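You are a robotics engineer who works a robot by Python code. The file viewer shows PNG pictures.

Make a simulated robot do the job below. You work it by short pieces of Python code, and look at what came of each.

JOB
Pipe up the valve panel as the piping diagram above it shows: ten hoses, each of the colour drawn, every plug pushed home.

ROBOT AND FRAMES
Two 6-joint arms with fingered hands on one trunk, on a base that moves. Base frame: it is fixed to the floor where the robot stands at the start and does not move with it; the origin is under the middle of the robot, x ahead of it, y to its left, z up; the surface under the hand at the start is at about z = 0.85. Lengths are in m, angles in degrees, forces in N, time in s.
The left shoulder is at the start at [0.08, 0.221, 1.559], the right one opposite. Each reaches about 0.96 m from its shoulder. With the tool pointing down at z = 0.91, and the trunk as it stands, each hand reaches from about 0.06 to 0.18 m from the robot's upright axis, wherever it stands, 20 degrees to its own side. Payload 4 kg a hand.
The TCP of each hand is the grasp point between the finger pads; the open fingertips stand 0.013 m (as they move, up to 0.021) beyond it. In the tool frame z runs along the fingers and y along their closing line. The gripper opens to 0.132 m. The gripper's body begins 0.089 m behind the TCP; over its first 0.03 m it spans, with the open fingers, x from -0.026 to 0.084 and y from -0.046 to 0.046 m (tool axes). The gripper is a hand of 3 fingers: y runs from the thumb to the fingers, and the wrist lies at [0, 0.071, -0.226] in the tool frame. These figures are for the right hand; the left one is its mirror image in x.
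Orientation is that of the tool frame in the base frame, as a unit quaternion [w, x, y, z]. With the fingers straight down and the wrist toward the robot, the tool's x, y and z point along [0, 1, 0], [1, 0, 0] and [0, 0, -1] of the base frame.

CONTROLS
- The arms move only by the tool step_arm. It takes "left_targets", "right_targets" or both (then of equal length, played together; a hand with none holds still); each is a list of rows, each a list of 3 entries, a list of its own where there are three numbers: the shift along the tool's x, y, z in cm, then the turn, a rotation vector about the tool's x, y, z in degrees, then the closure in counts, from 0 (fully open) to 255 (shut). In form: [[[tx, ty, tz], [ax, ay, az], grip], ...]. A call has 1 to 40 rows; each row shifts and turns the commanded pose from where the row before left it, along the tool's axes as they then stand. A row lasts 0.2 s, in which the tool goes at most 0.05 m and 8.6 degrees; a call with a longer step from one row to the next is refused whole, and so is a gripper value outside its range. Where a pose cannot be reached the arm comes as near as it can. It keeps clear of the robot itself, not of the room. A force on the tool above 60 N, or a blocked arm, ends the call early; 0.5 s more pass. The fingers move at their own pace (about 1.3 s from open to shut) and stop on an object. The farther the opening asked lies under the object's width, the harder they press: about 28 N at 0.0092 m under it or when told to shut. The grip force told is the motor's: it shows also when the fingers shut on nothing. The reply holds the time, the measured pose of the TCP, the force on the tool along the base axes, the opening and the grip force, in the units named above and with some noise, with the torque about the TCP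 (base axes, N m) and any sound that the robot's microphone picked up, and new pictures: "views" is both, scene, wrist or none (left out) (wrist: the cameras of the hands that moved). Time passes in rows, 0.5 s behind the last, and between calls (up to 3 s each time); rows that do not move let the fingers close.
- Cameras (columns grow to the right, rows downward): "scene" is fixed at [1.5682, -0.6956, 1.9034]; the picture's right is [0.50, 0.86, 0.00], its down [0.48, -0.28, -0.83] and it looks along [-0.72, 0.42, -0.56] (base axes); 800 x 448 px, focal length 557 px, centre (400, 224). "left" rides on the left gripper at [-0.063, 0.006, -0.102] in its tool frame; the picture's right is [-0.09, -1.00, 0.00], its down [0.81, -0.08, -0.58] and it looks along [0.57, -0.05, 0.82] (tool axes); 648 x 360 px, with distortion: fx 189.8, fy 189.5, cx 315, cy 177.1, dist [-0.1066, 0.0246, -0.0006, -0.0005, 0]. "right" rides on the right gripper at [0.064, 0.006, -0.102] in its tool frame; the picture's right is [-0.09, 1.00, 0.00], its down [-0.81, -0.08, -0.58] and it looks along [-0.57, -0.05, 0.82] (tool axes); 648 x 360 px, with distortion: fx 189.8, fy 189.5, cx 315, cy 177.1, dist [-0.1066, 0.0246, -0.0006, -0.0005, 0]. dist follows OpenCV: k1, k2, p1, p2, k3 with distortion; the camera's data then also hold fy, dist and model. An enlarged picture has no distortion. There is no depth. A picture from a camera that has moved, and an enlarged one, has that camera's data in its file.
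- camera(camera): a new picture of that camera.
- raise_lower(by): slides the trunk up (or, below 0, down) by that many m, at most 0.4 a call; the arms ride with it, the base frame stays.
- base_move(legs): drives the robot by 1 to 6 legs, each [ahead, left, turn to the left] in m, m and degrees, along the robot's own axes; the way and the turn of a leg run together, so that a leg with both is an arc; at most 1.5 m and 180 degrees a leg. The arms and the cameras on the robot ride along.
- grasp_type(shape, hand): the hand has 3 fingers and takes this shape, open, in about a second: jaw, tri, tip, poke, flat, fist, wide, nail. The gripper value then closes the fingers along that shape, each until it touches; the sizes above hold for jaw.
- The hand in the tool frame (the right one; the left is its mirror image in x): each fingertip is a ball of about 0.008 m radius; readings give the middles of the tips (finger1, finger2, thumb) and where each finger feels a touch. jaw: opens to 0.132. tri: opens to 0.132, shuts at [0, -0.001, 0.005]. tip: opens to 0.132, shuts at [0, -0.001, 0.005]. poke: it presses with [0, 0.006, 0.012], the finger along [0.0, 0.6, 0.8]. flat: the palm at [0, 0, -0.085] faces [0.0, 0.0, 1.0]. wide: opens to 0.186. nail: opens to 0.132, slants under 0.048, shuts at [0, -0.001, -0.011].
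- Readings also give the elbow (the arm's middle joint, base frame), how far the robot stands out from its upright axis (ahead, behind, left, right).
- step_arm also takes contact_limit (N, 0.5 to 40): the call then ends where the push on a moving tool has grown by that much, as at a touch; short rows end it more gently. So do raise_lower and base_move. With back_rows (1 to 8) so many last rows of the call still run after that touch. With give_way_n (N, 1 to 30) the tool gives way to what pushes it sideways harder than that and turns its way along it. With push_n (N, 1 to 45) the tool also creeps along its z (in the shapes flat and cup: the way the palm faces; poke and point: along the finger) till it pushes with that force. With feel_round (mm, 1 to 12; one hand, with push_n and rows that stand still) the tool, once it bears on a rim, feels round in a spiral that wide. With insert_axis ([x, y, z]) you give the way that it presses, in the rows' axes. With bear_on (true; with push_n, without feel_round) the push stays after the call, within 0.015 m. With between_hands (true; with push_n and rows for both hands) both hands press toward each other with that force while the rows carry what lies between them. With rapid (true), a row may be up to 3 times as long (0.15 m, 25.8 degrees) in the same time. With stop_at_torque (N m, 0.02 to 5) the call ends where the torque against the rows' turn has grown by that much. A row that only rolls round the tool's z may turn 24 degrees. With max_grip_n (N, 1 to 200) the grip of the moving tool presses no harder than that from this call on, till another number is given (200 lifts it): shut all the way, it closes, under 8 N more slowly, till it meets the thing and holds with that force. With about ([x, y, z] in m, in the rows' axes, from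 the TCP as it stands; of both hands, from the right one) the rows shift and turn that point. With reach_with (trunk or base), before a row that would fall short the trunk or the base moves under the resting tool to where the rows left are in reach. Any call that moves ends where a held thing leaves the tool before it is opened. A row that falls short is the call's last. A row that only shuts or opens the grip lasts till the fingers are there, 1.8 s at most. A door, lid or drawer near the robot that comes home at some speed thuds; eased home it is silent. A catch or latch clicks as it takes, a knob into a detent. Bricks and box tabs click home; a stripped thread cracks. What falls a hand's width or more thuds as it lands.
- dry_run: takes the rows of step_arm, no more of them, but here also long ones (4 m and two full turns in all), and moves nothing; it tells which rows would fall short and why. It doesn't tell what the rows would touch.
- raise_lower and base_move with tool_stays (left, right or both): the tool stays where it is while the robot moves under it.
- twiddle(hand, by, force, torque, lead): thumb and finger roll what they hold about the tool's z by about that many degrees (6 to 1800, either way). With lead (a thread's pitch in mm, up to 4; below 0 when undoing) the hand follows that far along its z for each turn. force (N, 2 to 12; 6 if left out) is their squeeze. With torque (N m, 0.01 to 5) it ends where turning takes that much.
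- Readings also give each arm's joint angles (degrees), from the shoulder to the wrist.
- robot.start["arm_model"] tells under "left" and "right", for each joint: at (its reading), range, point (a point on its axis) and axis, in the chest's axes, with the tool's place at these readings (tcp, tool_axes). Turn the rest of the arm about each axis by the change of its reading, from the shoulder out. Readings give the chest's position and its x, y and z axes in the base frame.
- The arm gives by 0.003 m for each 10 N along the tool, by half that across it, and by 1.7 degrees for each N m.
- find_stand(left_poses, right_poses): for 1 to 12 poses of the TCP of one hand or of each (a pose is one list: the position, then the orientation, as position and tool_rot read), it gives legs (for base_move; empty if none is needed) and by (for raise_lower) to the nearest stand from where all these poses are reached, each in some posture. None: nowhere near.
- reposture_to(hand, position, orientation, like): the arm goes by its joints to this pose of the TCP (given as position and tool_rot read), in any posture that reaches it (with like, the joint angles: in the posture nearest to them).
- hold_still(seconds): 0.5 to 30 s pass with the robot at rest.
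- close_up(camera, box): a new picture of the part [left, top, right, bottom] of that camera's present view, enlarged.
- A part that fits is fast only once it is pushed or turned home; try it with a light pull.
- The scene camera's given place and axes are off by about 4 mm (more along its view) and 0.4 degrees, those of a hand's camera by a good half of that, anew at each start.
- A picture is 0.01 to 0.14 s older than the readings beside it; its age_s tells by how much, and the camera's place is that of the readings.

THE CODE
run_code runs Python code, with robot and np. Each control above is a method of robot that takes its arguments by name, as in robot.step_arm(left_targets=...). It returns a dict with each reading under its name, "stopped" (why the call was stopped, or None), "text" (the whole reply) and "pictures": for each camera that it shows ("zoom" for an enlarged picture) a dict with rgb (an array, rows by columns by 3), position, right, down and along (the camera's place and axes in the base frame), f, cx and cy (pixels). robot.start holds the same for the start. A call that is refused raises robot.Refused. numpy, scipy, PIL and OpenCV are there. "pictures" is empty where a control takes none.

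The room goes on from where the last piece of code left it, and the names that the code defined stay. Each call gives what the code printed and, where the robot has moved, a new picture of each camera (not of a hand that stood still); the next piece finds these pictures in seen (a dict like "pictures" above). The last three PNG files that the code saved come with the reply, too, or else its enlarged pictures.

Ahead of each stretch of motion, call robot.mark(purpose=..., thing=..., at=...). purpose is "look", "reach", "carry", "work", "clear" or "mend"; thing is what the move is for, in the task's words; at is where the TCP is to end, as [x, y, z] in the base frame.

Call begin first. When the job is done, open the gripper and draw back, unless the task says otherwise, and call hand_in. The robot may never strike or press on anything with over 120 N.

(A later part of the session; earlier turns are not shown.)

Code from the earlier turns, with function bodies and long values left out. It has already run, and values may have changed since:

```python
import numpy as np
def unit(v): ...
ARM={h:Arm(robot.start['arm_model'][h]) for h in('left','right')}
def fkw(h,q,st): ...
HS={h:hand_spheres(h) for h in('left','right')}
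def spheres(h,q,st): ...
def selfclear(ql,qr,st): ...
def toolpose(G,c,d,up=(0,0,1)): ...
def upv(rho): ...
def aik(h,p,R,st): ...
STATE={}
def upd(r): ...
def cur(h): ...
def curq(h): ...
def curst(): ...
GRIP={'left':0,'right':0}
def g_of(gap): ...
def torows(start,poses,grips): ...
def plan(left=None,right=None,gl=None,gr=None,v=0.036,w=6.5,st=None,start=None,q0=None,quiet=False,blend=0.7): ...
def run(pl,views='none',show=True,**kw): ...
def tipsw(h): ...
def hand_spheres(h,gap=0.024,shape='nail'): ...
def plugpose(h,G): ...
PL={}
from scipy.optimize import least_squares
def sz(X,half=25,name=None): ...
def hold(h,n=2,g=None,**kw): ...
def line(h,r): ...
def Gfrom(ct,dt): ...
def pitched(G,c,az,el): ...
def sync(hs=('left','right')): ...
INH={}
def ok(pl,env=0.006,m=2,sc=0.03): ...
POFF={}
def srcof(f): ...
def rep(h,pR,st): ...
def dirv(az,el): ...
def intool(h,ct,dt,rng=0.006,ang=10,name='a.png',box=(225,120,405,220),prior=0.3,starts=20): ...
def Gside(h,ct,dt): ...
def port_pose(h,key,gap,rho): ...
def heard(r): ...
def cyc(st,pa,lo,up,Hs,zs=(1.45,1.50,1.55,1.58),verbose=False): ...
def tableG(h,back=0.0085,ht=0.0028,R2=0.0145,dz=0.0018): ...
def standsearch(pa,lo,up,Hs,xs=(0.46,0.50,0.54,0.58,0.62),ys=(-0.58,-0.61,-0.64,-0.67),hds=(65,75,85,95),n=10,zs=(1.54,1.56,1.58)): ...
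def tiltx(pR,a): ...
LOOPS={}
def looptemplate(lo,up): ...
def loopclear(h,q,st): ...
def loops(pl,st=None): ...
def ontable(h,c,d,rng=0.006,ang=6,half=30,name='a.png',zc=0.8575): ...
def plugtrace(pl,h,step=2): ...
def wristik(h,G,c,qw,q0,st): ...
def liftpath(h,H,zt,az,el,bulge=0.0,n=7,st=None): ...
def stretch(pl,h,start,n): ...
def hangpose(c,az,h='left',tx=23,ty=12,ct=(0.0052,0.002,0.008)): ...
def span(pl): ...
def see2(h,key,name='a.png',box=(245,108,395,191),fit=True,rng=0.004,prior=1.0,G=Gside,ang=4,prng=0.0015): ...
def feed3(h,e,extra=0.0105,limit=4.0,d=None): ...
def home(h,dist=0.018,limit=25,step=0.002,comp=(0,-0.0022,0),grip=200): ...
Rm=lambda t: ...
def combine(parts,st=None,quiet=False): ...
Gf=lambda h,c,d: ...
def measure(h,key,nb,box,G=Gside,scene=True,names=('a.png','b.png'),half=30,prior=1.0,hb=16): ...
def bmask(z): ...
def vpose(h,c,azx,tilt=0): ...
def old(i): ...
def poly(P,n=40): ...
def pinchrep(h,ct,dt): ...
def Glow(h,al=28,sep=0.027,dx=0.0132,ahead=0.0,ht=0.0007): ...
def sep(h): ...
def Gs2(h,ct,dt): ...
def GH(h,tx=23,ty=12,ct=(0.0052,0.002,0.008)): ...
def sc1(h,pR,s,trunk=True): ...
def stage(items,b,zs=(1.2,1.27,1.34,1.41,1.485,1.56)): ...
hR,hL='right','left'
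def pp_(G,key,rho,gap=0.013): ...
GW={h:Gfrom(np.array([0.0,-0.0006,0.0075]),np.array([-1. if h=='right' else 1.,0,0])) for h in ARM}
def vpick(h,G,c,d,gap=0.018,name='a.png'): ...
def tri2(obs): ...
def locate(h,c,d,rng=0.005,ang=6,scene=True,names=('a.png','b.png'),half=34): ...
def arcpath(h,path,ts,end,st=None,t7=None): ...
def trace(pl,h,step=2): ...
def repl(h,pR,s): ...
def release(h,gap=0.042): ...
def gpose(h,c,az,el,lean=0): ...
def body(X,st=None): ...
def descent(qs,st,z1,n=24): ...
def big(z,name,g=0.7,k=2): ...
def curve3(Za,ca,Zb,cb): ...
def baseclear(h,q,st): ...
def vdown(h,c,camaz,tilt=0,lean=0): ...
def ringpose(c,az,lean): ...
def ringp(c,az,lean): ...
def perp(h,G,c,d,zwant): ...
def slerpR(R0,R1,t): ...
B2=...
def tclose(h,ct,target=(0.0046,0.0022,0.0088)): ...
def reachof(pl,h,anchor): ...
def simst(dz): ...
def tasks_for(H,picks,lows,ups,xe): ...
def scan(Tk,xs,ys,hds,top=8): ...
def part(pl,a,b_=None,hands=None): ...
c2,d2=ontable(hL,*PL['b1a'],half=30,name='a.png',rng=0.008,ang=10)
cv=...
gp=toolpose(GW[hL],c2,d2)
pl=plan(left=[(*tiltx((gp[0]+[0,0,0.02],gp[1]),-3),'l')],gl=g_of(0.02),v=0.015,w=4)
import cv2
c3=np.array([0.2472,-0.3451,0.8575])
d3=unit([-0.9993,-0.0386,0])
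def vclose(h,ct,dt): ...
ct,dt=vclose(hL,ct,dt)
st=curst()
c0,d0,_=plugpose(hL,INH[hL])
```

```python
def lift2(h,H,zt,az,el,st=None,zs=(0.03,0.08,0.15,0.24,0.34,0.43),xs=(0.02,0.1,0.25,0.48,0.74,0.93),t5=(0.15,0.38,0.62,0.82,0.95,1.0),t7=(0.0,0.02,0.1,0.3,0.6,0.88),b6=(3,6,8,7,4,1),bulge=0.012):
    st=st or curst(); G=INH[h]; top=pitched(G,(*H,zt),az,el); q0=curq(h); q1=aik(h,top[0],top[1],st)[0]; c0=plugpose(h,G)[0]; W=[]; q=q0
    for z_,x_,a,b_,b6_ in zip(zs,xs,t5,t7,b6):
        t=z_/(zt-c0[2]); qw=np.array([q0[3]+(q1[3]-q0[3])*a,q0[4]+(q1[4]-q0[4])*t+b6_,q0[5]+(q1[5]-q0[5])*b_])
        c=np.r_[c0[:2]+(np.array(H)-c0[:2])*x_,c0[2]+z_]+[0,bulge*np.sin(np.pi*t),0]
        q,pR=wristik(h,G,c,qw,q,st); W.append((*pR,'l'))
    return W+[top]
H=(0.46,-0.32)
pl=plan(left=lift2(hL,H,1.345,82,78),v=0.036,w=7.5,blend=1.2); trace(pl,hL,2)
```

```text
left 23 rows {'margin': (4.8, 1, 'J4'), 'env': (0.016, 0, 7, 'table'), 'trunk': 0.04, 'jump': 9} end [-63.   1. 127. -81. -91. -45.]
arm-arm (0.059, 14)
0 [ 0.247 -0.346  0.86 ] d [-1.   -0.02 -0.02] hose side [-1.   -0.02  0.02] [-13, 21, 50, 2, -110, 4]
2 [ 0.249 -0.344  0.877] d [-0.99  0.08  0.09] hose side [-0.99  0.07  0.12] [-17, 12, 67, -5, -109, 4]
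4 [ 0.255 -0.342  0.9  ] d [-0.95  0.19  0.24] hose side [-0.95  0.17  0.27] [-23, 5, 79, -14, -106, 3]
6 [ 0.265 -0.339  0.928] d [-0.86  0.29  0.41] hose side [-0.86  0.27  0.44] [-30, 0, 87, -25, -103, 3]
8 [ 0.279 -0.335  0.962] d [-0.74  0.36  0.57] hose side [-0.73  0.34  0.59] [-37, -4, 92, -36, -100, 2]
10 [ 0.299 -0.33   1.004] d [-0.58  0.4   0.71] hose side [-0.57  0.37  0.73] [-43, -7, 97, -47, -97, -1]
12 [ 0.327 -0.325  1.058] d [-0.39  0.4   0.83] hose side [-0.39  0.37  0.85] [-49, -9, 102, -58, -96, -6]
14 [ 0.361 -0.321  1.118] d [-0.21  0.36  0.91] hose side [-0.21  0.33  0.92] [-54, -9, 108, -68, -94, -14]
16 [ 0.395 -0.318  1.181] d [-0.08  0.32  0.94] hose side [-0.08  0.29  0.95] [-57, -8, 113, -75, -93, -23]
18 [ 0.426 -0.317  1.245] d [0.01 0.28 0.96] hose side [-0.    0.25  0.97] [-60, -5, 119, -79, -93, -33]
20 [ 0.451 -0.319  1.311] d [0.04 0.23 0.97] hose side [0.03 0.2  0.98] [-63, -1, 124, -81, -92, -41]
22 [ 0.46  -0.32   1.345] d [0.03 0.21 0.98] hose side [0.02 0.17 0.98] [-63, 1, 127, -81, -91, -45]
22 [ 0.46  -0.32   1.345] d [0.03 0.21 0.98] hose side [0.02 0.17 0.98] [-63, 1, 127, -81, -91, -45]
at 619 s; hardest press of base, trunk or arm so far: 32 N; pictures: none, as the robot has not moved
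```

```python
def lift3(h,H,zt,az,el,st=None,zs=(0.03,0.08,0.15,0.24,0.34,0.43),xs=(0.02,0.1,0.25,0.48,0.74,0.93),els=(12,32,54,70,80,84),t5=(0.15,0.38,0.62,0.82,0.95,1.0),b6=(3,6,8,7,4,1),bulge=0.012,azn=None):
    """lift a lying plug; its direction stays as near as it can to the hose's natural bend"""
    st=st or curst(); G=INH[h]; top=pitched(G,(*H,zt),az,el); q0=curq(h); q1=aik(h,top[0],top[1],st)[0]; c0,d0,_=plugpose(h,G); W=[]; q=q0
    azn=np.degrees(np.arctan2(d0[1],d0[0])) if azn is None else azn
    for z_,x_,a,e_,b6_ in zip(zs,xs,t5,els,b6):
        t=z_/(zt-c0[2]); g=np.array([q0[3]+(q1[3]-q0[3])*a,q0[4]+(q1[4]-q0[4])*t+b6_,q0[5]+(q1[5]-q0[5])*t])
        c=np.r_[c0[:2]+(np.array(H)-c0[:2])*x_,c0[2]+z_]+[0,bulge*np.sin(np.pi*t),0]; dn=dirv(azn,e_)
        def f(v):
            p_,R_=fkw(h,v,st)[:2]; F=R_@G[0].T; m=ARM[h].margin(v)
            return np.r_[(p_-F@G[1]-c)*1e3,(F[:,0]-dn)*57*(1-t)**0.7*0.5,(v[3:]-g)*np.array([0.25,0.4,0.12]),np.minimum(m-5,0)*3]
        q=least_squares(f,np.r_[q[:3],g]).x; W.append((*fkw(h,q,st)[:2],'l'))
    return W+[top]
pl=plan(left=lift3(hL,H,1.345,82,80),v=0.036,w=7.5,blend=1.2); trace(pl,hL,2); print([int(1e3*selfclear(q,curq(hR),st)) for q in pl['QQ'][hL]])
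```

```text
left 24 rows {'margin': (4.9, 0, 'J4'), 'env': (0.016, 0, 7, 'table'), 'trunk': 0.04, 'jump': 8} end [-63.   1. 127. -82. -90. -42.]
arm-arm (0.043, 16)
0 [ 0.247 -0.346  0.86 ] d [-1.   -0.03 -0.02] hose side [-1.   -0.03  0.02] [-13, 21, 50, 2, -110, 5]
2 [ 0.249 -0.344  0.877] d [-0.99 -0.01  0.12] hose side [-0.99 -0.02  0.15] [-18, 12, 67, -4, -109, 10]
4 [ 0.255 -0.342  0.899] d [-0.96  0.01  0.28] hose side [-0.95 -0.01  0.31] [-25, 6, 78, -12, -105, 16]
6 [ 0.264 -0.339  0.926] d [-0.89  0.03  0.45] hose side [-0.88  0.    0.47] [-33, 2, 83, -23, -102, 22]
8 [ 0.277 -0.335  0.957] d [-0.8   0.05  0.6 ] hose side [-0.79  0.02  0.62] [-40, -1, 86, -35, -100, 25]
10 [ 0.292 -0.332  0.991] d [-0.68  0.07  0.73] hose side [-0.67  0.04  0.74] [-46, -4, 88, -47, -98, 25]
12 [ 0.315 -0.327  1.035] d [-0.54  0.1   0.84] hose side [-0.53  0.07  0.85] [-51, -6, 91, -59, -97, 21]
14 [ 0.346 -0.322  1.091] d [-0.38  0.13  0.92] hose side [-0.38  0.09  0.92] [-55, -8, 98, -69, -95, 12]
16 [ 0.379 -0.319  1.152] d [-0.24  0.14  0.96] hose side [-0.24  0.11  0.96] [-58, -9, 105, -76, -93, 0]
18 [ 0.411 -0.317  1.214] d [-0.13  0.16  0.98] hose side [-0.13  0.12  0.98] [-60, -7, 113, -80, -92, -14]
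20 [ 0.439 -0.318  1.278] d [-0.04  0.17  0.98] hose side [-0.05  0.14  0.99] [-62, -4, 120, -82, -91, -28]
22 [ 0.458 -0.32   1.337] d [0.02 0.17 0.98] hose side [0.01 0.14 0.99] [-63, 0, 126, -82, -90, -41]
23 [ 0.46  -0.32   1.345] d [0.02 0.17 0.98] hose side [0.01 0.14 0.99] [-63, 1, 127, -82, -90, -42]
[237, 228, 216, 205, 193, 163, 136, 112, 92, 77, 67, 59, 53, 49, 46, 43, 42, 46, 56, 72, 91, 115, 135, 142]
at 619 s; hardest press of base, trunk or arm so far: 32 N; pictures: none, as the robot has not moved
```

```python
ok(pl,m=2); robot.mark(purpose='carry',thing='blue hose: lift it by one plug so that the other hangs free',at=pl['end'][hL][0].tolist())
r=run(pl,show=False); line(hL,r); sync()
c_,d_,_=intool(hL,ct,dt,rng=0.003,ang=8,box=(250,120,390,198),name='a.png')
z=sz((0.5,-0.32,0.9),45,'b.png')
```

```text
left t 625.2 F [-0.6, 0.4, -0.3] M [-0.04, -0.04, -0.02] gap 0.0104 grip 9.0 tips [[-0.0119, 0.0133, 0.0044], [0.0117, 0.0121, 0.0056], [0.0004, -0.013, 0.004]] touch [[-0.0121, 0.0067, 0.0052], [0.0123, 0.0069, 0.0049], [-0.0002, -0.0069, 0.0057]]  []
left in tool [ 2.  -0.8 11. ] dir [ 1.    -0.     0.016] score 0.71
at 625 s; hardest press of base, trunk or arm so far: 32 N; pictures: scene, left, a.png, b.png
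```

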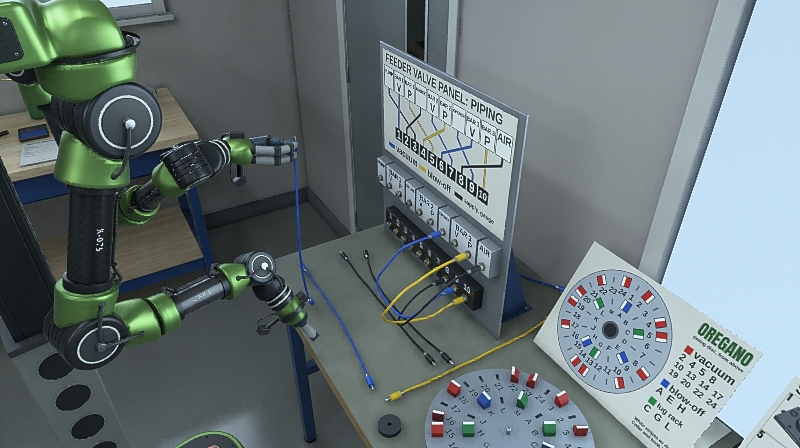

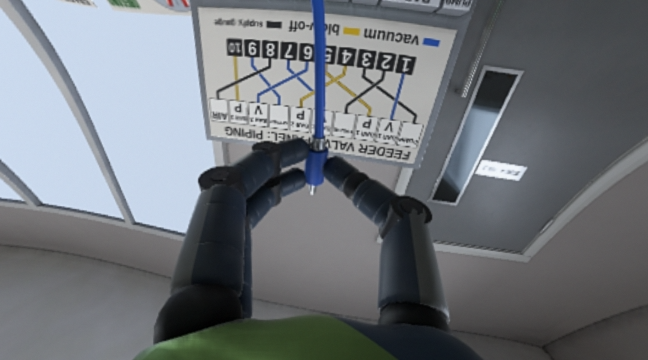

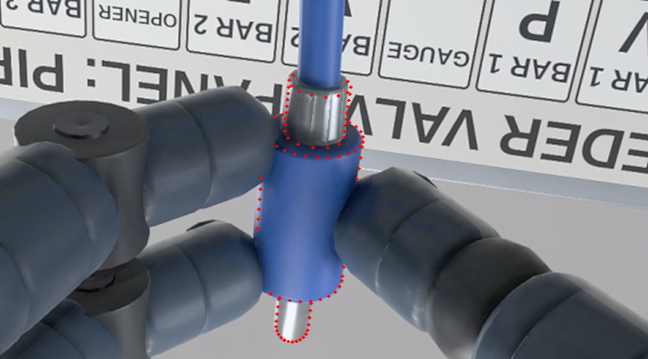

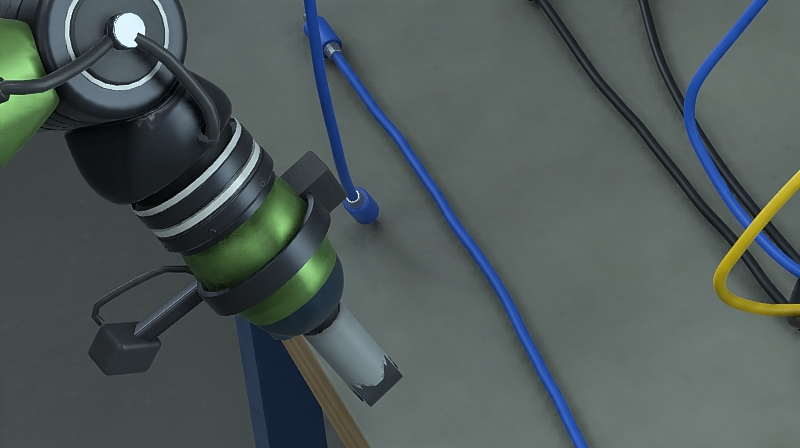

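```python
st=curst(); p,R=cur(hL); c,d,_=plugpose(hL,INH[hL]); print(c,d)
cB=np.array([c[0]-0.001,c[1]-0.014,0.880]); gp=hangpose(cB,92,hR); pre=(gp[0]+0.042*gp[1][:,0]-0.022*gp[1][:,2],gp[1],'l'); HS[hR]=hand_spheres(hR,0.036,'jaw')
pl=plan(left=[(p+[0,0,1.3705-c[2]],R,'l')],right=[pre],v=0.02,w=3); ok(pl); loops(pl)
n=11; rows={h:torows(cur(h),stretch(pl,h,cur(h),n),[GRIP[hL] if h==hL else g_of(0.034)]*n) for h in ARM}
robot.mark(purpose='reach',thing='blue hose, hanging plug',at=gp[0].tolist())
r=run(dict(rows=rows),show=False); line(hR,r); sync()
for k in range(2): B1,B2=locate(hR,cB if k==0 else B2[0],(0,0,-1),rng=0.01,ang=6,half=32)
```

```text
[ 0.4585 -0.3212  1.3447] [0.0167 0.1688 0.9855]
left 10 rows {'margin': (17.9, 9, 'J2'), 'env': (0.369, 0, 14, 'panel'), 'trunk': 0.04, 'jump': 1} end [-63.   3. 129. -82. -90. -47.]
right 10 rows {'margin': (27.7, 9, 'J4'), 'env': (0.038, 9, 14, 'table'), 'trunk': 0.042, 'jump': 5} end [-35. -11.  92. -35. -87. -37.]
arm-arm (0.123, 9)
left loops (0.368, 'L8', 7, 59) row 0 [368, 370, 372, 374, 377, 379, 382, 384, 386, 387]
right loops (0.184, 'L9', 15, 20) row 0 [184, 186, 191, 196, 200, 201, 202, 204, 206, 206]
right t 628.8 F [0.3, -0.1, -0.2] M [-0.02, 0.02, 0.01] gap 0.0334 grip 0.1 tips [[0.0118, 0.025, 0.0065], [-0.0119, 0.0258, 0.0055], [-0.0003, -0.0256, 0.004]] touch None  []
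hand  [ 0.4594 -0.3334  0.88  ] [ 0.011  0.049 -0.999] 0.67
joint [ 0.4593 -0.3321  0.8793] [ 0.01   0.022 -1.   ] 0.67
hand  [ 0.4594 -0.333   0.8798] [ 0.014  0.049 -0.999] 0.67
joint [ 0.4593 -0.3322  0.8793] [ 0.009  0.022 -1.   ] 0.67
at 629 s; hardest press of base, trunk or arm so far: 32 N; pictures: scene, right, left, b.png, a.png
```

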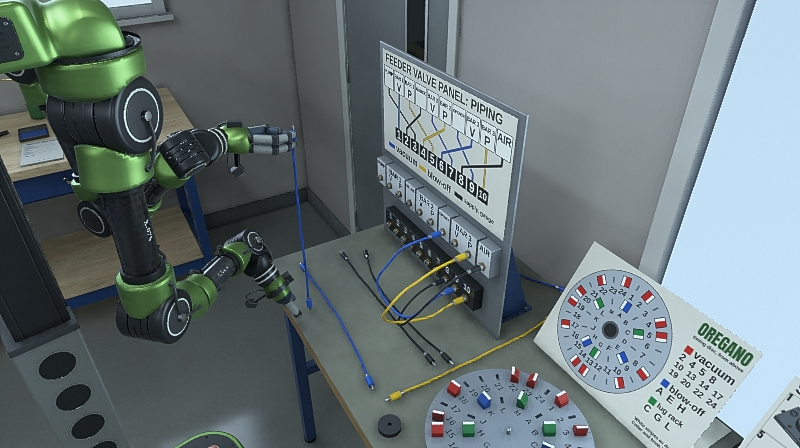

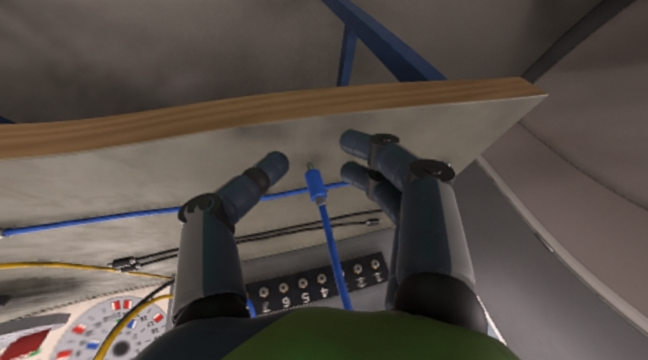

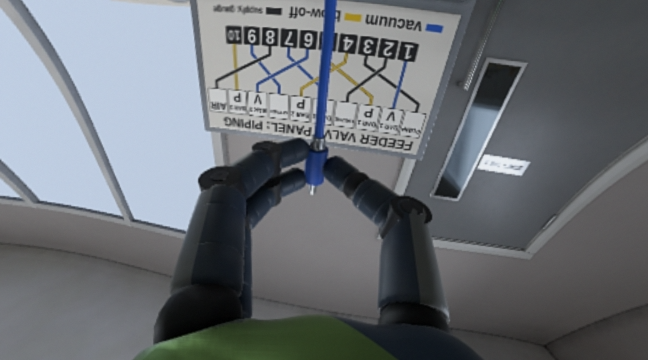

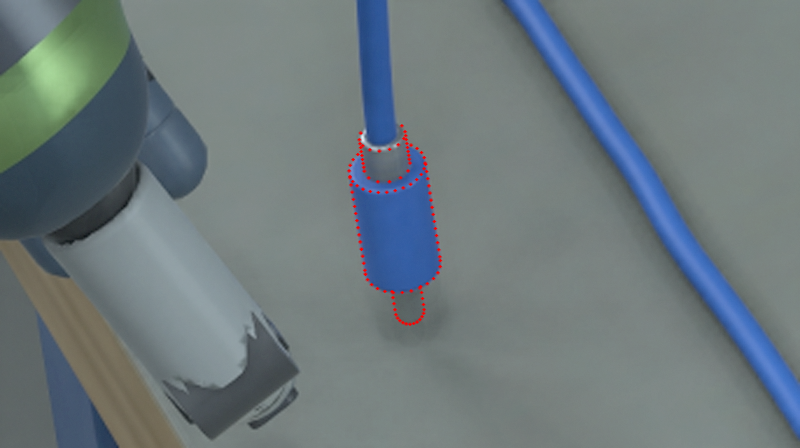

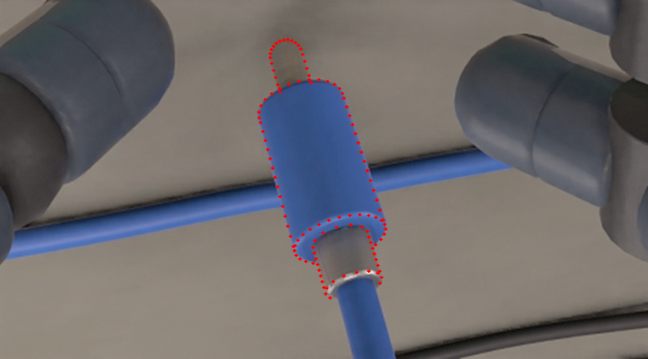

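```python
def tgrasp(h,gp,c,d):
    sg=1 if h=='right' else -1
    pl=plan(**{h:[(gp[0]+sg*0.012*gp[1][:,0]-0.001*gp[1][:,2],gp[1],'l'),(gp[0]+0.001*gp[1][:,2],gp[1],'l')],'g'+h[0]:g_of(0.03)},v=0.014,w=3); ok(pl)
    r=run(pl,show=False); line(h,r); sync((h,)); p,R=cur(h)
    c_,d_,s_=intool(h,R.T@(np.array(c)-p),R.T@np.array(d,float),rng=0.004,ang=5,box=(240,115,400,204),name='b.png')
    dev=np.linalg.norm(c_-np.array([sg*0.0046,0.0022,0.0088])); print('off by',round(dev*1e3,1))
    if dev>0.0035 or s_<0.4: print('NOT closing'); return c_,d_
    return tclose(h,c_)
cB=B2[0]; gp=hangpose(cB,92,hR); ctR,dtR=tgrasp(hR,gp,cB,(0,0,-1))
st=curst(); POFF['L6']=np.array([0.0006,0.0005,0.001])
for zt in(1.52,1.49,1.46,1.43):
  s=(*st[:3],zt)
  for rho in(55,65): 
    a=aik(hR,*port_pose(hR,'L6',-0.014,rho),s)
    print(zt,rho,rep(hR,port_pose(hR,'L6',-0.014,rho),s),loopclear(hR,a[0],s) if a else '')
```

```text
right 6 rows {'margin': (28.2, 0, 'J4'), 'env': (0.031, 3, 14, 'table'), 'trunk': 0.049, 'jump': 2} end [-29.  -4.  85. -36. -84. -41.]
arm-arm (0.102, 5)
right t 630.8 F [0.6, 0.3, -0.2] M [-0.01, 0.01, 0.0] gap 0.0283 grip 0.0 tips [[0.0116, 0.0233, 0.0052], [-0.0115, 0.023, 0.0059], [0.0003, -0.0244, 0.0038]] touch None  []
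right in tool [3.8 3.3 7.3] dir [ 0.348 -0.208  0.914] score 0.66
off by 2.0
right t 632.3 F [1.1, 0.2, 0.6] M [0.01, -0.02, 0.01] gap 0.0039 grip 10.6 tips [[0.0126, 0.013, 0.0061], [-0.012, 0.0028, 0.0035], [0.0, -0.0101, 0.0029]] touch [[0.0081, 0.0094, 0.0056], [-0.0046, 0.0084, -0.0027], [0.0016, -0.0035, 0.0042]]  []
right in tool [3.3 4.1 7.7] dir [ 0.152 -0.259  0.954] score 0.59
f1 axial -2.4 radial [9.7 8.3 0.7] 12.8
f2 axial -6.0 radial [-14.4  -2.8   1.5] 14.7
th axial -1.4 radial [ -3.1 -14.5  -3.5] 15.3
1.52 55 [-4, 24, 30, -152, -13, -166] m6/J5 env 0.017 L6 tr 0.21 (-0.006, 'L8', 24, 43)
1.52 65 [-4, 26, 24, -140, -17, 175] m-2/J5 env 0.015 table tr 0.22 (-0.003, 'L8', 24, 41)
1.49 55 [-4, 17, 46, -102, -6, 143] m28/J5 env 0.017 L6 tr 0.18 (-0.006, 'L8', 24, 43)
1.49 65 [-4, 18, 44, -97, -11, 130] m41/J5 env 0.015 table tr 0.18 (-0.003, 'L8', 24, 41)
1.46 55 [-4, 14, 57, -45, -9, 86] m55/J2 env 0.017 L6 tr 0.16 (-0.006, 'L8', 24, 43)
1.46 65 [-4, 14, 55, -60, -12, 92] m53/J2 env 0.014 table tr 0.16 (-0.003, 'L8', 24, 41)
1.43 55 [-4, 11, 66, -26, -14, 67] m63/J2 env 0.017 L6 tr 0.14 (-0.005, 'L8', 24, 43)
1.43 65 [-4, 12, 64, -41, -16, 72] m62/J2 env 0.014 table tr 0.15 (-0.003, 'L8', 24, 41)
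at 633 s; hardest press of base, trunk or arm so far: 32 N; pictures: scene, right, b.png, a.png
```

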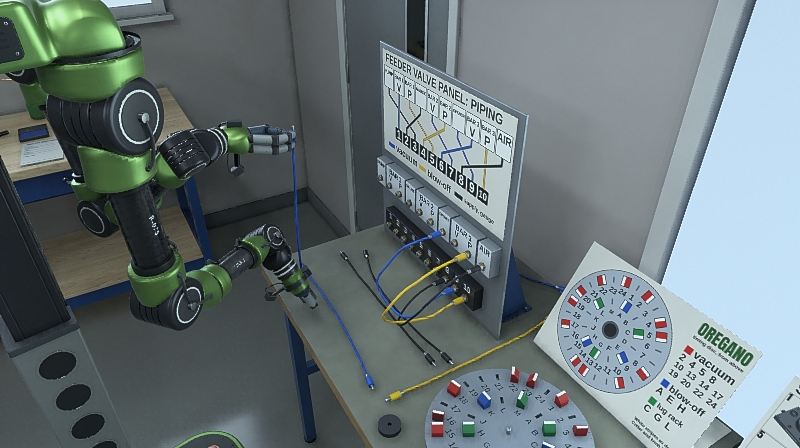

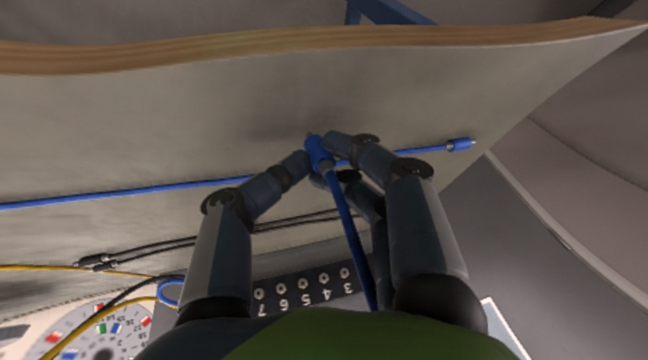

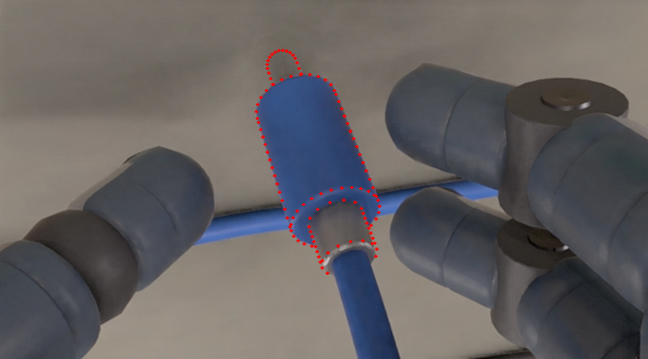

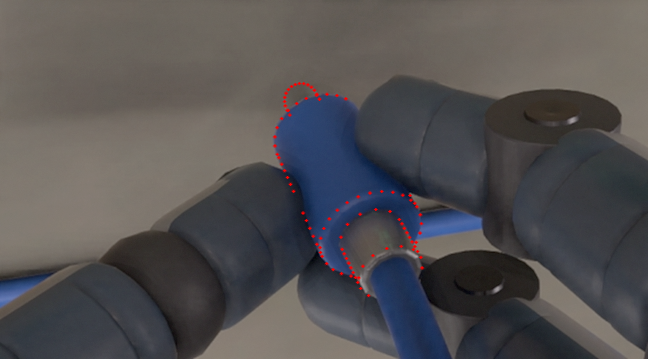

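```python
def planlow(key,rho,ZT,mid,pth,ts,t7,way,cL1,cL2,azL=70,elL=70):
    st=curst(); s2=(*st[:3],ZT)
    m=toolpose(INH[hR],mid,(0,1,0),upv(rho)); print('mid',rep(hR,m,st),'|',rep(hR,m,s2))
    tL=pitched(INH[hL],cL1,azL,elL); print('left',rep(hL,tL,st),'|',rep(hL,tL,s2))
    p1=plan(right=arcpath(hR,pth+[mid],ts,m,t7=t7),left=[(*tL[:2],'l')],v=0.032,w=8.2,blend=1.2); loops(p1); span(p1); trace(p1,hR,4)
    q0={h:aik(h,*p1['end'][h],s2)[0] for h in ARM}
    tL2=pitched(INH[hL],cL2,azL-8,elL); tR=port_pose(hR,key,0.024,rho)
    W=[(*toolpose(INH[hR],c,(0,1,0),upv(rho)),'l') for c in way]+[(*tR,'l')]
    p2=plan(right=W,left=[(*tL2[:2],'l')],st=s2,start=p1['end'],q0=q0,v=0.026,w=6,blend=1.2); loops(p2,s2); span(p2); print([np.round(q).astype(int).tolist() for q in p2['QQ'][hR][::3]])
    return p1,W,tL2
rho=60; ZT=1.41
p1,W2,tL2=planlow('L6',rho,ZT,(0.485,-0.235,1.0),[(0.46,-0.328,0.91),(0.465,-0.305,0.955),(0.475,-0.27,0.985)],(0.12,0.42,0.75,1),(0.22,0.55,0.82,1),[(0.497,-0.16,0.96),(0.53,-0.09,0.938)],(0.52,-0.29,1.30),(0.59,-0.22,1.265))
```

```text
mid [-34, -6, 71, -80, -35, 131] m41/J5 env 0.082 table tr 0.05 | [-34, -14, 107, -50, -48, 92] m39/J2 env 0.082 table tr 0.06
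left [-60, 5, 121, -68, -83, -51] m26/J2 env 0.335 panel tr 0.05 | [-60, 24, 130, -67, -94, -77] m16/J2 env 0.278 table tr 0.10
left 20 rows {'margin': (17.9, 0, 'J2'), 'env': (0.335, 19, 14, 'panel'), 'trunk': 0.039, 'jump': 1} end [-60.   5. 121. -68. -83. -51.]
right 20 rows {'margin': (31.1, 0, 'J4'), 'env': (0.039, 0, 7, 'table'), 'trunk': 0.049, 'jump': 10} end [-34.  -6.  71. -80. -35. 131.]
arm-arm (0.108, 0)
left loops (0.304, 'L8', 7, 59) row 19 [386, 382, 378, 373, 368, 364, 359, 354, 350, 345, 340, 336, 331, 327, 322, 318, 313, 309, 305, 304]
right loops (0.088, 'L8', 0, 49) row 19 [166, 171, 173, 171, 167, 163, 159, 155, 152, 148, 144, 138, 132, 127, 121, 114, 106, 97, 91, 88]
span [443, 435, 425, 415, 405, 395, 385, 375, 365, 355, 345, 336, 328, 320, 312, 304, 297, 291, 286, 285]
0 [ 0.457 -0.331  0.885] d [ 0.04  0.26 -0.96] hose side [-0.01  0.91  0.4 ] [-30, -5, 86, -36, -84, -39]
4 [ 0.46  -0.326  0.911] d [-0.05  0.57 -0.82] hose side [0.37 0.68 0.63] [-36, -13, 90, -41, -77, -3]
8 [ 0.463 -0.311  0.942] d [-0.12  0.83 -0.55] hose side [0.73 0.32 0.6 ] [-41, -15, 87, -49, -66, 36]
12 [ 0.47  -0.288  0.97 ] d [-0.11  0.96 -0.27] hose side [0.96 0.03 0.26] [-41, -13, 79, -60, -54, 74]
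16 [ 0.479 -0.255  0.992] d [-0.04  1.   -0.06] hose side [ 0.96 -0.12 -0.24] [-37, -8, 73, -73, -42, 112]
19 [ 0.485 -0.235  1.   ] d [-0.  1. -0.] hose side [ 0.86 -0.15 -0.49] [-34, -6, 71, -80, -35, 131]
left 11 rows {'margin': (17.2, 0, 'J2'), 'env': (0.263, 10, 15, 'panel'), 'trunk': 0.099, 'jump': 2} end [-56.  27. 114. -57. -83. -69.]
right 11 rows {'margin': (40.5, 0, 'J2'), 'env': (0.018, 10, 21, 'table'), 'trunk': 0.047, 'jump': 6} end [ -6.   4.  78. -29. -20.  65.]
arm-arm (0.082, 0)
left loops (0.233, 'L8', 7, 59) row 10 [302, 296, 287, 279, 270, 262, 255, 247, 240, 235, 233]
right loops (-0.009, 'L8', 20, 41) row 10 [83, 67, 49, 35, 29, 22, 13, 4, 1, -6, -9]
span [287, 295, 306, 316, 325, 333, 339, 343, 344, 344, 344]
[[-33, -14, 106, -50, -47, 91], [-25, -7, 95, -48, -37, 88], [-16, 0, 84, -43, -28, 82], [-6, 4, 78, -30, -21, 67]]
at 633 s; hardest press of base, trunk or arm so far: 32 N; pictures: none, as the robot has not moved
```

```python
ok(p1); robot.mark(purpose='carry',thing='blue hose plug to port 7',at=port_pose(hR,'L6',-0.014,rho)[0].tolist())
r=run(p1,show=False,max_grip_n=15) if False else run(part(p1,0),show=False); line(hR,r); line(hL,r); t_=STATE.get('time')
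r=upd(robot.raise_lower(by=ZT-curst()[3],tool_stays='both')); line(hR,r); line(hL,r); sync(); print(curst(),curq(hR),curq(hL))
c_,d_,_=intool(hR,ctR,dtR,rng=0.003,ang=10,box=(245,115,385,193)); pinchrep(hR,c_,d_)
cl,dl,_=intool(hL,ct,dt,rng=0.003,ang=8,box=(250,120,390,198),name='b.png')
```

```text
right t 637.1 F [0.0, 0.3, -0.4] M [0.0, -0.01, 0.03] gap 0.0022 grip 14.6 tips [[0.0117, 0.0137, 0.0077], [-0.0109, 0.0011, 0.0037], [-0.0004, -0.0082, 0.0029]] touch [[0.0079, 0.0098, 0.006], None, [0.0002, -0.0022, 0.0045]]  []
left t 637.1 F [0.2, -0.4, -0.4] M [0.0, 0.01, 0.0] gap 0.0107 grip 8.9 tips [[-0.0119, 0.0133, 0.0044], [0.0125, 0.0116, 0.0052], [0.0006, -0.0143, 0.0038]] touch [[-0.0126, 0.0064, 0.0052], [0.0112, 0.0062, 0.0049], [-0.0001, -0.0076, 0.0046]]  []
right t 640.5 F [-0.3, 0.4, -0.2] M [0.04, 0.0, 0.01] gap 0.0026 grip 14.9 tips [[0.0121, 0.0139, 0.0062], [-0.012, 0.0007, 0.0017], [-0.0004, -0.0058, 0.0021]] touch [[0.008, 0.0111, 0.0063], [-0.006, 0.003, -0.0008], [0.0006, -0.001, 0.0023]]  []
left t 640.5 F [0.4, 0.2, -1.4] M [-0.04, 0.02, -0.06] gap 0.0107 grip 8.8 tips [[-0.0119, 0.0133, 0.0044], [0.0125, 0.0116, 0.0052], [0.0006, -0.0143, 0.0038]] touch [[-0.0117, 0.0061, 0.0051], [0.0111, 0.0056, 0.0052], [-0.0002, -0.0075, 0.0049]]  []
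(np.float64(0.4617687128415005), np.float64(-0.7997989153290983), np.float64(100.80654261789657), np.float64(1.4104)) [-34.8 -14.7 107.9 -51.  -48.1  92.3] [-61.1  23.6 130.8 -67.8 -94.8 -77.5]
right in tool [1.  6.5 8.2] dir [-0.008 -0.228  0.974] score 0.75
f1 axial -3.7 radial [11.1  6.6  1.6] 13.0
f2 axial -4.9 radial [-13.1  -6.9  -1.7] 14.9
th axial -3.1 radial [ -1.4 -13.   -3.1] 13.4
left in tool [ 1.5 -0.8 10.2] dir [ 1.    -0.016  0.005] score 0.79
at 641 s; hardest press of base, trunk or arm so far: 32 N; pictures: scene, right, left, a.png, b.png
```

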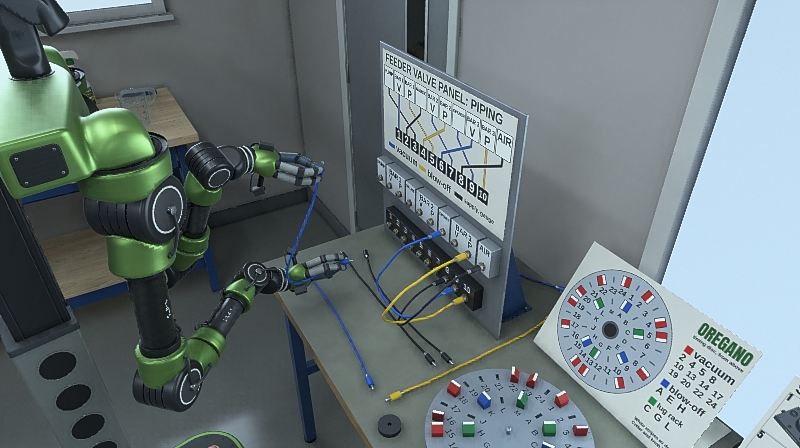

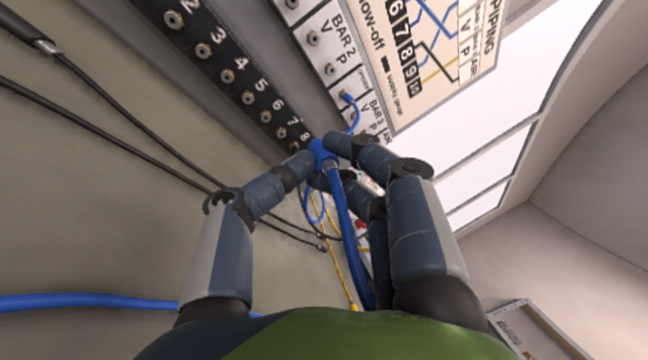

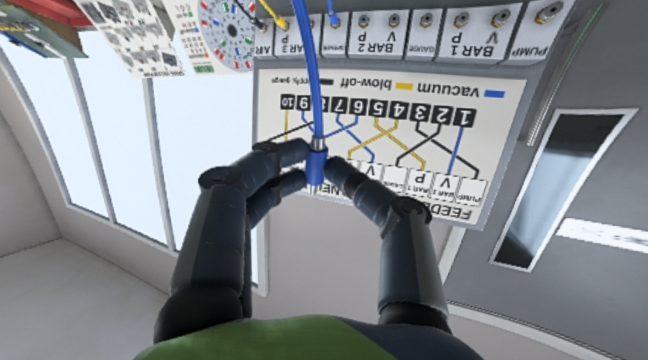

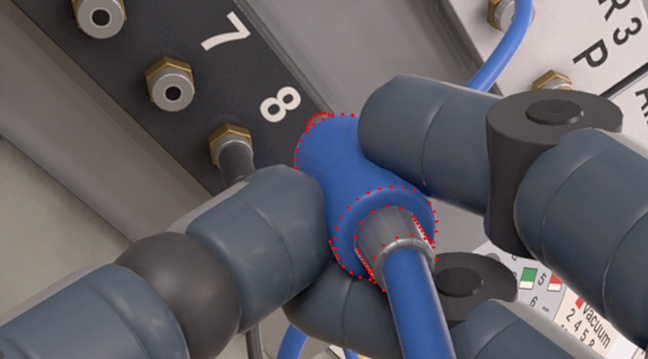

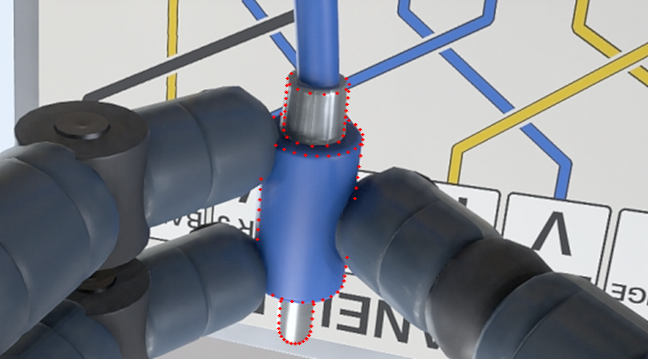

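```python
ctR,dtR=c_,d_; INH[hR]=Gside(hR,ctR,dtR); st=curst()
z=sz((0.47,-0.30,1.03),45,'a.png')
for rho_ in(15,25,35,45,55,65):
    pR=port_pose(hR,'L6',-0.014,rho_); a=aik(hR,*pR,st); print(rho_,rep(hR,pR,st),loopclear(hR,a[0],st))
```

```text
15 [0, 10, 67, 111, -17, -37] m52/J3 env 0.019 L6 tr 0.14 (-0.014, 'L8', 24, 43)
25 [0, 10, 68, 96, -14, -32] m65/J2 env 0.018 L6 tr 0.14 (-0.012, 'L8', 24, 41)
35 [0, 10, 68, 77, -12, -22] m66/J2 env 0.017 L6 tr 0.14 (-0.011, 'L8', 24, 40)
45 [0, 10, 68, 54, -11, -8] m66/J2 env 0.017 table tr 0.14 (-0.01, 'L8', 24, 40)
55 [0, 10, 69, 29, -11, 7] m66/J2 env 0.013 table tr 0.14 (-0.01, 'L8', 24, 39)
65 [0, 10, 69, 7, -13, 20] m67/J2 env 0.009 table tr 0.14 (-0.01, 'L8', 24, 38)
at 641 s; hardest press of base, trunk or arm so far: 32 N; pictures: a.png
```

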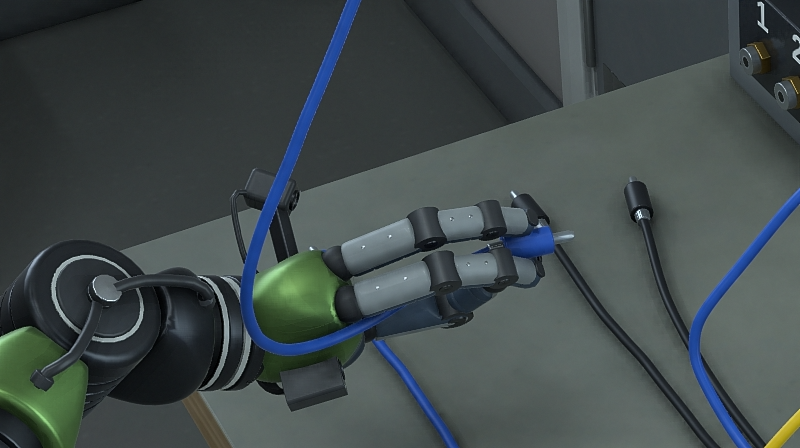

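```python
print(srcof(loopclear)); print(type(HS[hR]),np.round(np.array(HS[hR])[18:],3).tolist() if not isinstance(HS[hR],tuple) else '')
for zt in(1.37,1.34,1.31):
    s=(*st[:3],zt); print(zt,[rep(hR,port_pose(hR,'L6',g,50),s) for g in(0.024,-0.014)],'\n   L',rep(hL,cur(hL),s),'|',rep(hL,pitched(INH[hL],(0.59,-0.22,1.24),62,72),s))
```

```text
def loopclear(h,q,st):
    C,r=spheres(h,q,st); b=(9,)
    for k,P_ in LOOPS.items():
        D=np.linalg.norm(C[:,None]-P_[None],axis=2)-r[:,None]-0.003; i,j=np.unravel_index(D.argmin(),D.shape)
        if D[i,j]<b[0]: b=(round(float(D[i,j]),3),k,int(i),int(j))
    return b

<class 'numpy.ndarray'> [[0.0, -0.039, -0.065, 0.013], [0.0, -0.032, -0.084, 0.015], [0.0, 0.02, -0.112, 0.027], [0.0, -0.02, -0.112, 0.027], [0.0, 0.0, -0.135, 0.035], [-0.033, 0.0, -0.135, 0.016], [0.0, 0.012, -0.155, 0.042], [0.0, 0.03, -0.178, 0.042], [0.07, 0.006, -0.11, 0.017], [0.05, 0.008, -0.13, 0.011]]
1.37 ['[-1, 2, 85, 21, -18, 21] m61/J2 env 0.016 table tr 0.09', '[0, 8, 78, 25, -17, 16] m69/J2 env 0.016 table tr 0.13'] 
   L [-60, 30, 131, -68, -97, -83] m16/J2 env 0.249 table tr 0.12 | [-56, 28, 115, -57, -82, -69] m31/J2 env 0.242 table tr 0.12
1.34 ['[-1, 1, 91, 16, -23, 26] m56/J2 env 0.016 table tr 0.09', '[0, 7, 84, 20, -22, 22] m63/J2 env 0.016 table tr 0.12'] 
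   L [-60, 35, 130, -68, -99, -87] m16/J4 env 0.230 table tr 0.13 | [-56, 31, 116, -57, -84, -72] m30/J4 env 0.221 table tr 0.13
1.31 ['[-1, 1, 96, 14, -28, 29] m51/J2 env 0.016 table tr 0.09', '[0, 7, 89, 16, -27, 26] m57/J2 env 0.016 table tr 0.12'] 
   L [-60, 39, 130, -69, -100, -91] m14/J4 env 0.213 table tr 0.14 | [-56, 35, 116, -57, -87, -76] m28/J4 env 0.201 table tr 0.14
at 641 s; hardest press of base, trunk or arm so far: 32 N; pictures: none, as the robot has not moved
```

```python
def fingerloops(pl,h,st=None):
    st=st or curst(); o=[]
    for q in pl['QQ'][h]:
        C,r_=spheres(h,q,st); C,r_=C[:19],r_[:19]
        o.append(int(1e3*min((np.linalg.norm(C[:,None]-P_[None],axis=2)-r_[:,None]-0.003).min() for P_ in LOOPS.values())))
    print('fingers to loops',o)
rho=48; dz=-0.045; s2,start,q0s=simst(dz)
tR=port_pose(hR,'L6',0.024,rho); tL2=pitched(INH[hL],(0.585,-0.215,1.255),62,70)
Rm=slerpR(start[hR][1],tR[1],0.5); Fm=Rm@INH[hR][0].T
W=[(np.array([0.488,-0.165,0.952])+Fm@INH[hR][1],Rm,'l'),(*toolpose(INH[hR],(0.522,-0.088,0.94),(0,1,0),upv(rho)),'l'),(*tR,'l')]
p2=plan(right=W,left=[(*tL2[:2],'l')],st=s2,start=start,q0=q0s,v=0.02,w=4,blend=1.2); loops(p2,s2); fingerloops(p2,hR,s2); span(p2); print([np.round(q).astype(int).tolist() for q in p2['QQ'][hR][::2]])
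```

```text
left 13 rows {'margin': (17.1, 0, 'J2'), 'env': (0.237, 12, 37, 'table'), 'trunk': 0.1, 'jump': 1} end [-55.  31. 115. -56. -85. -73.]
right 13 rows {'margin': (40.4, 0, 'J2'), 'env': (0.017, 12, 23, 'table'), 'trunk': 0.046, 'jump': 10} end [ -1.   2.  86.  23. -18.  21.]
arm-arm (0.082, 0)
left loops (0.222, 'L8', 7, 59) row 12 [271, 266, 261, 256, 251, 246, 241, 237, 233, 229, 225, 223, 222]
right loops (-0.013, 'L8', 20, 39) row 12 [76, 66, 55, 48, 44, 35, 26, 19, 9, 7, 0, -10, -13]
fingers to loops [76, 65, 55, 48, 43, 34, 26, 18, 9, 7, 1, 4, 5]
span [286, 288, 292, 297, 303, 309, 315, 321, 326, 328, 330, 332, 333]
[[-33, -14, 107, -50, -46, 91], [-28, -11, 103, -45, -39, 87], [-22, -7, 99, -36, -31, 80], [-15, -4, 95, -23, -23, 68], [-9, -1, 90, -4, -18, 49], [-4, 1, 87, 14, -18, 30], [-1, 2, 86, 23, -18, 21]]
at 641 s; hardest press of base, trunk or arm so far: 32 N; pictures: none, as the robot has not moved
```

```python
r=upd(robot.raise_lower(by=dz)); sync()
p2=plan(right=W,left=[(*tL2[:2],'l')],v=0.02,w=4,blend=1.2); ok(p2)
r=run(p2,show=False); line(hR,r); line(hL,r); sync()
e,e2=measure(hR,'L6',['L5','L4'],(240,95,400,192))
z=sz((0.56,-0.13,0.97),46,'c.png')
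```

```text
left 13 rows {'margin': (16.8, 0, 'J2'), 'env': (0.237, 12, 37, 'table'), 'trunk': 0.099, 'jump': 1} end [-55.  31. 116. -56. -85. -73.]
right 13 rows {'margin': (40.6, 0, 'J2'), 'env': (0.017, 12, 23, 'table'), 'trunk': 0.046, 'jump': 10} end [ -1.   2.  86.  22. -18.  21.]
arm-arm (0.083, 0)
right t 646.6 F [0.1, -0.4, 0.1] M [0.0, -0.03, -0.06] gap 0.0026 grip 14.9 tips [[0.0121, 0.0139, 0.0062], [-0.012, 0.0007, 0.0017], [-0.0004, -0.0058, 0.0021]] touch [[0.0064, 0.0102, 0.0054], [-0.0054, 0.0031, 0.0003], [-0.0004, -0.0003, 0.0031]]  []
left t 646.6 F [0.3, 0.1, -0.5] M [0.0, 0.01, 0.0] gap 0.01 grip 8.9 tips [[-0.0114, 0.0117, 0.005], [0.0125, 0.0116, 0.0052], [0.0006, -0.0143, 0.0038]] touch [[-0.0115, 0.0058, 0.0055], [0.0125, 0.0072, 0.0049], [-0.0004, -0.0076, 0.0064]]  []
[('L6', [-0.7, 0.8], np.float64(0.87)), ('L5', [-0.6, 0.8], np.float64(0.88)), ('L4', [-0.4, 0.6], np.float64(0.78))]
right panel shift mm [-0.5  0.5  0.7] rot mrad [ 0.  -0.2  0. ] sd [0.3 0.7 0.3] rms 0.2
hand : in tool [0.7 6.8 7.8] [-0.039 -0.211  0.977] 0.75 port [-0.6  0.5  0.8] 0.8 hole-tip [-2.2 26.1  0.3] dir [ 2.1 -0.7]
joint: in tool [0.7 6.8 7.9] [-0.04  -0.207  0.978] 0.64 scene port 0.47 hole-tip [-2.3 26.   0.1] dir [ 2.3 -0.6]
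at 649 s; hardest press of base, trunk or arm so far: 32 N; pictures: scene, right, left, b.png, a.png, c.png
```

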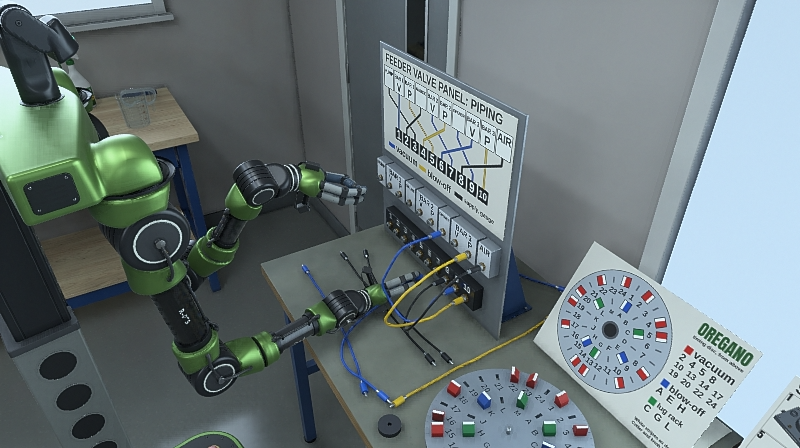

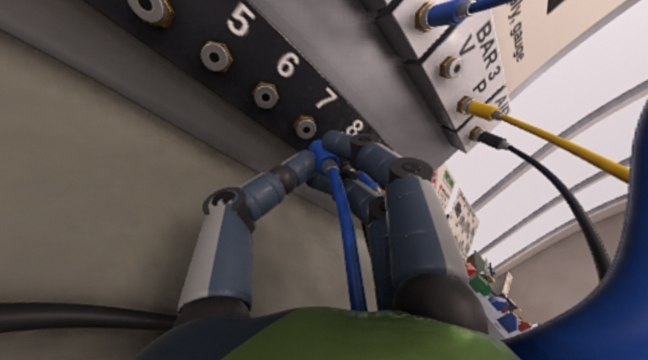

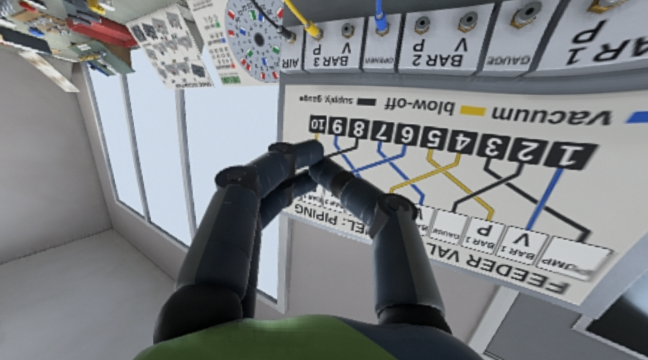

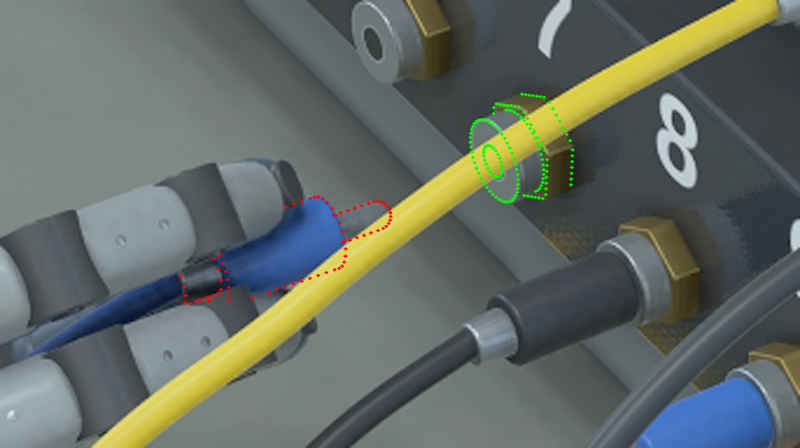

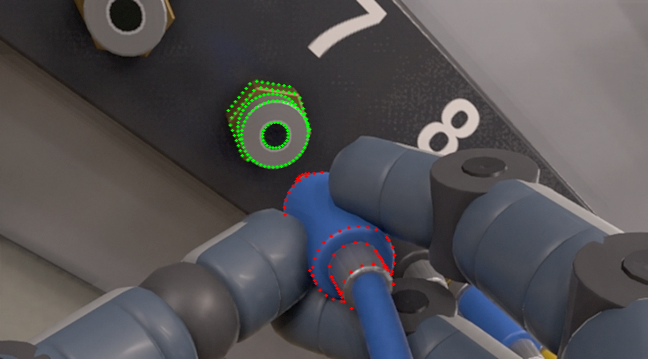

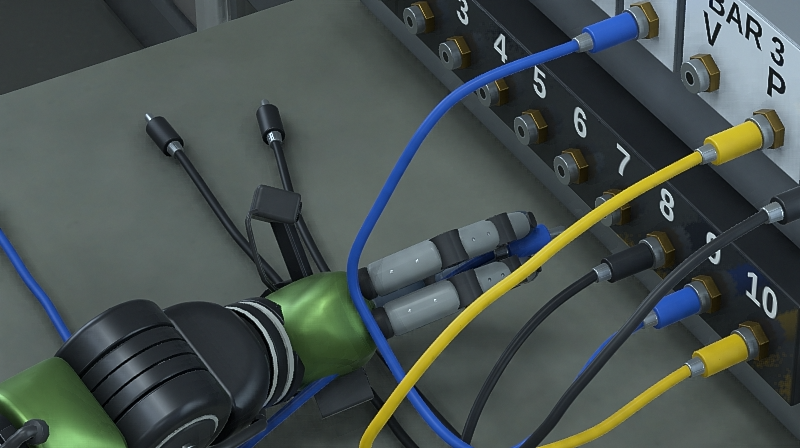

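```python
sync(); print(STATE.get('left_grasp_force'))
z=sz((0.70,-0.30,0.86),50,'a.png')
z2=sz((0.80,-0.305,0.86),18,'b.png')
```

```text
8.9
at 649 s; hardest press of base, trunk or arm so far: 32 N; pictures: a.png, b.png
```

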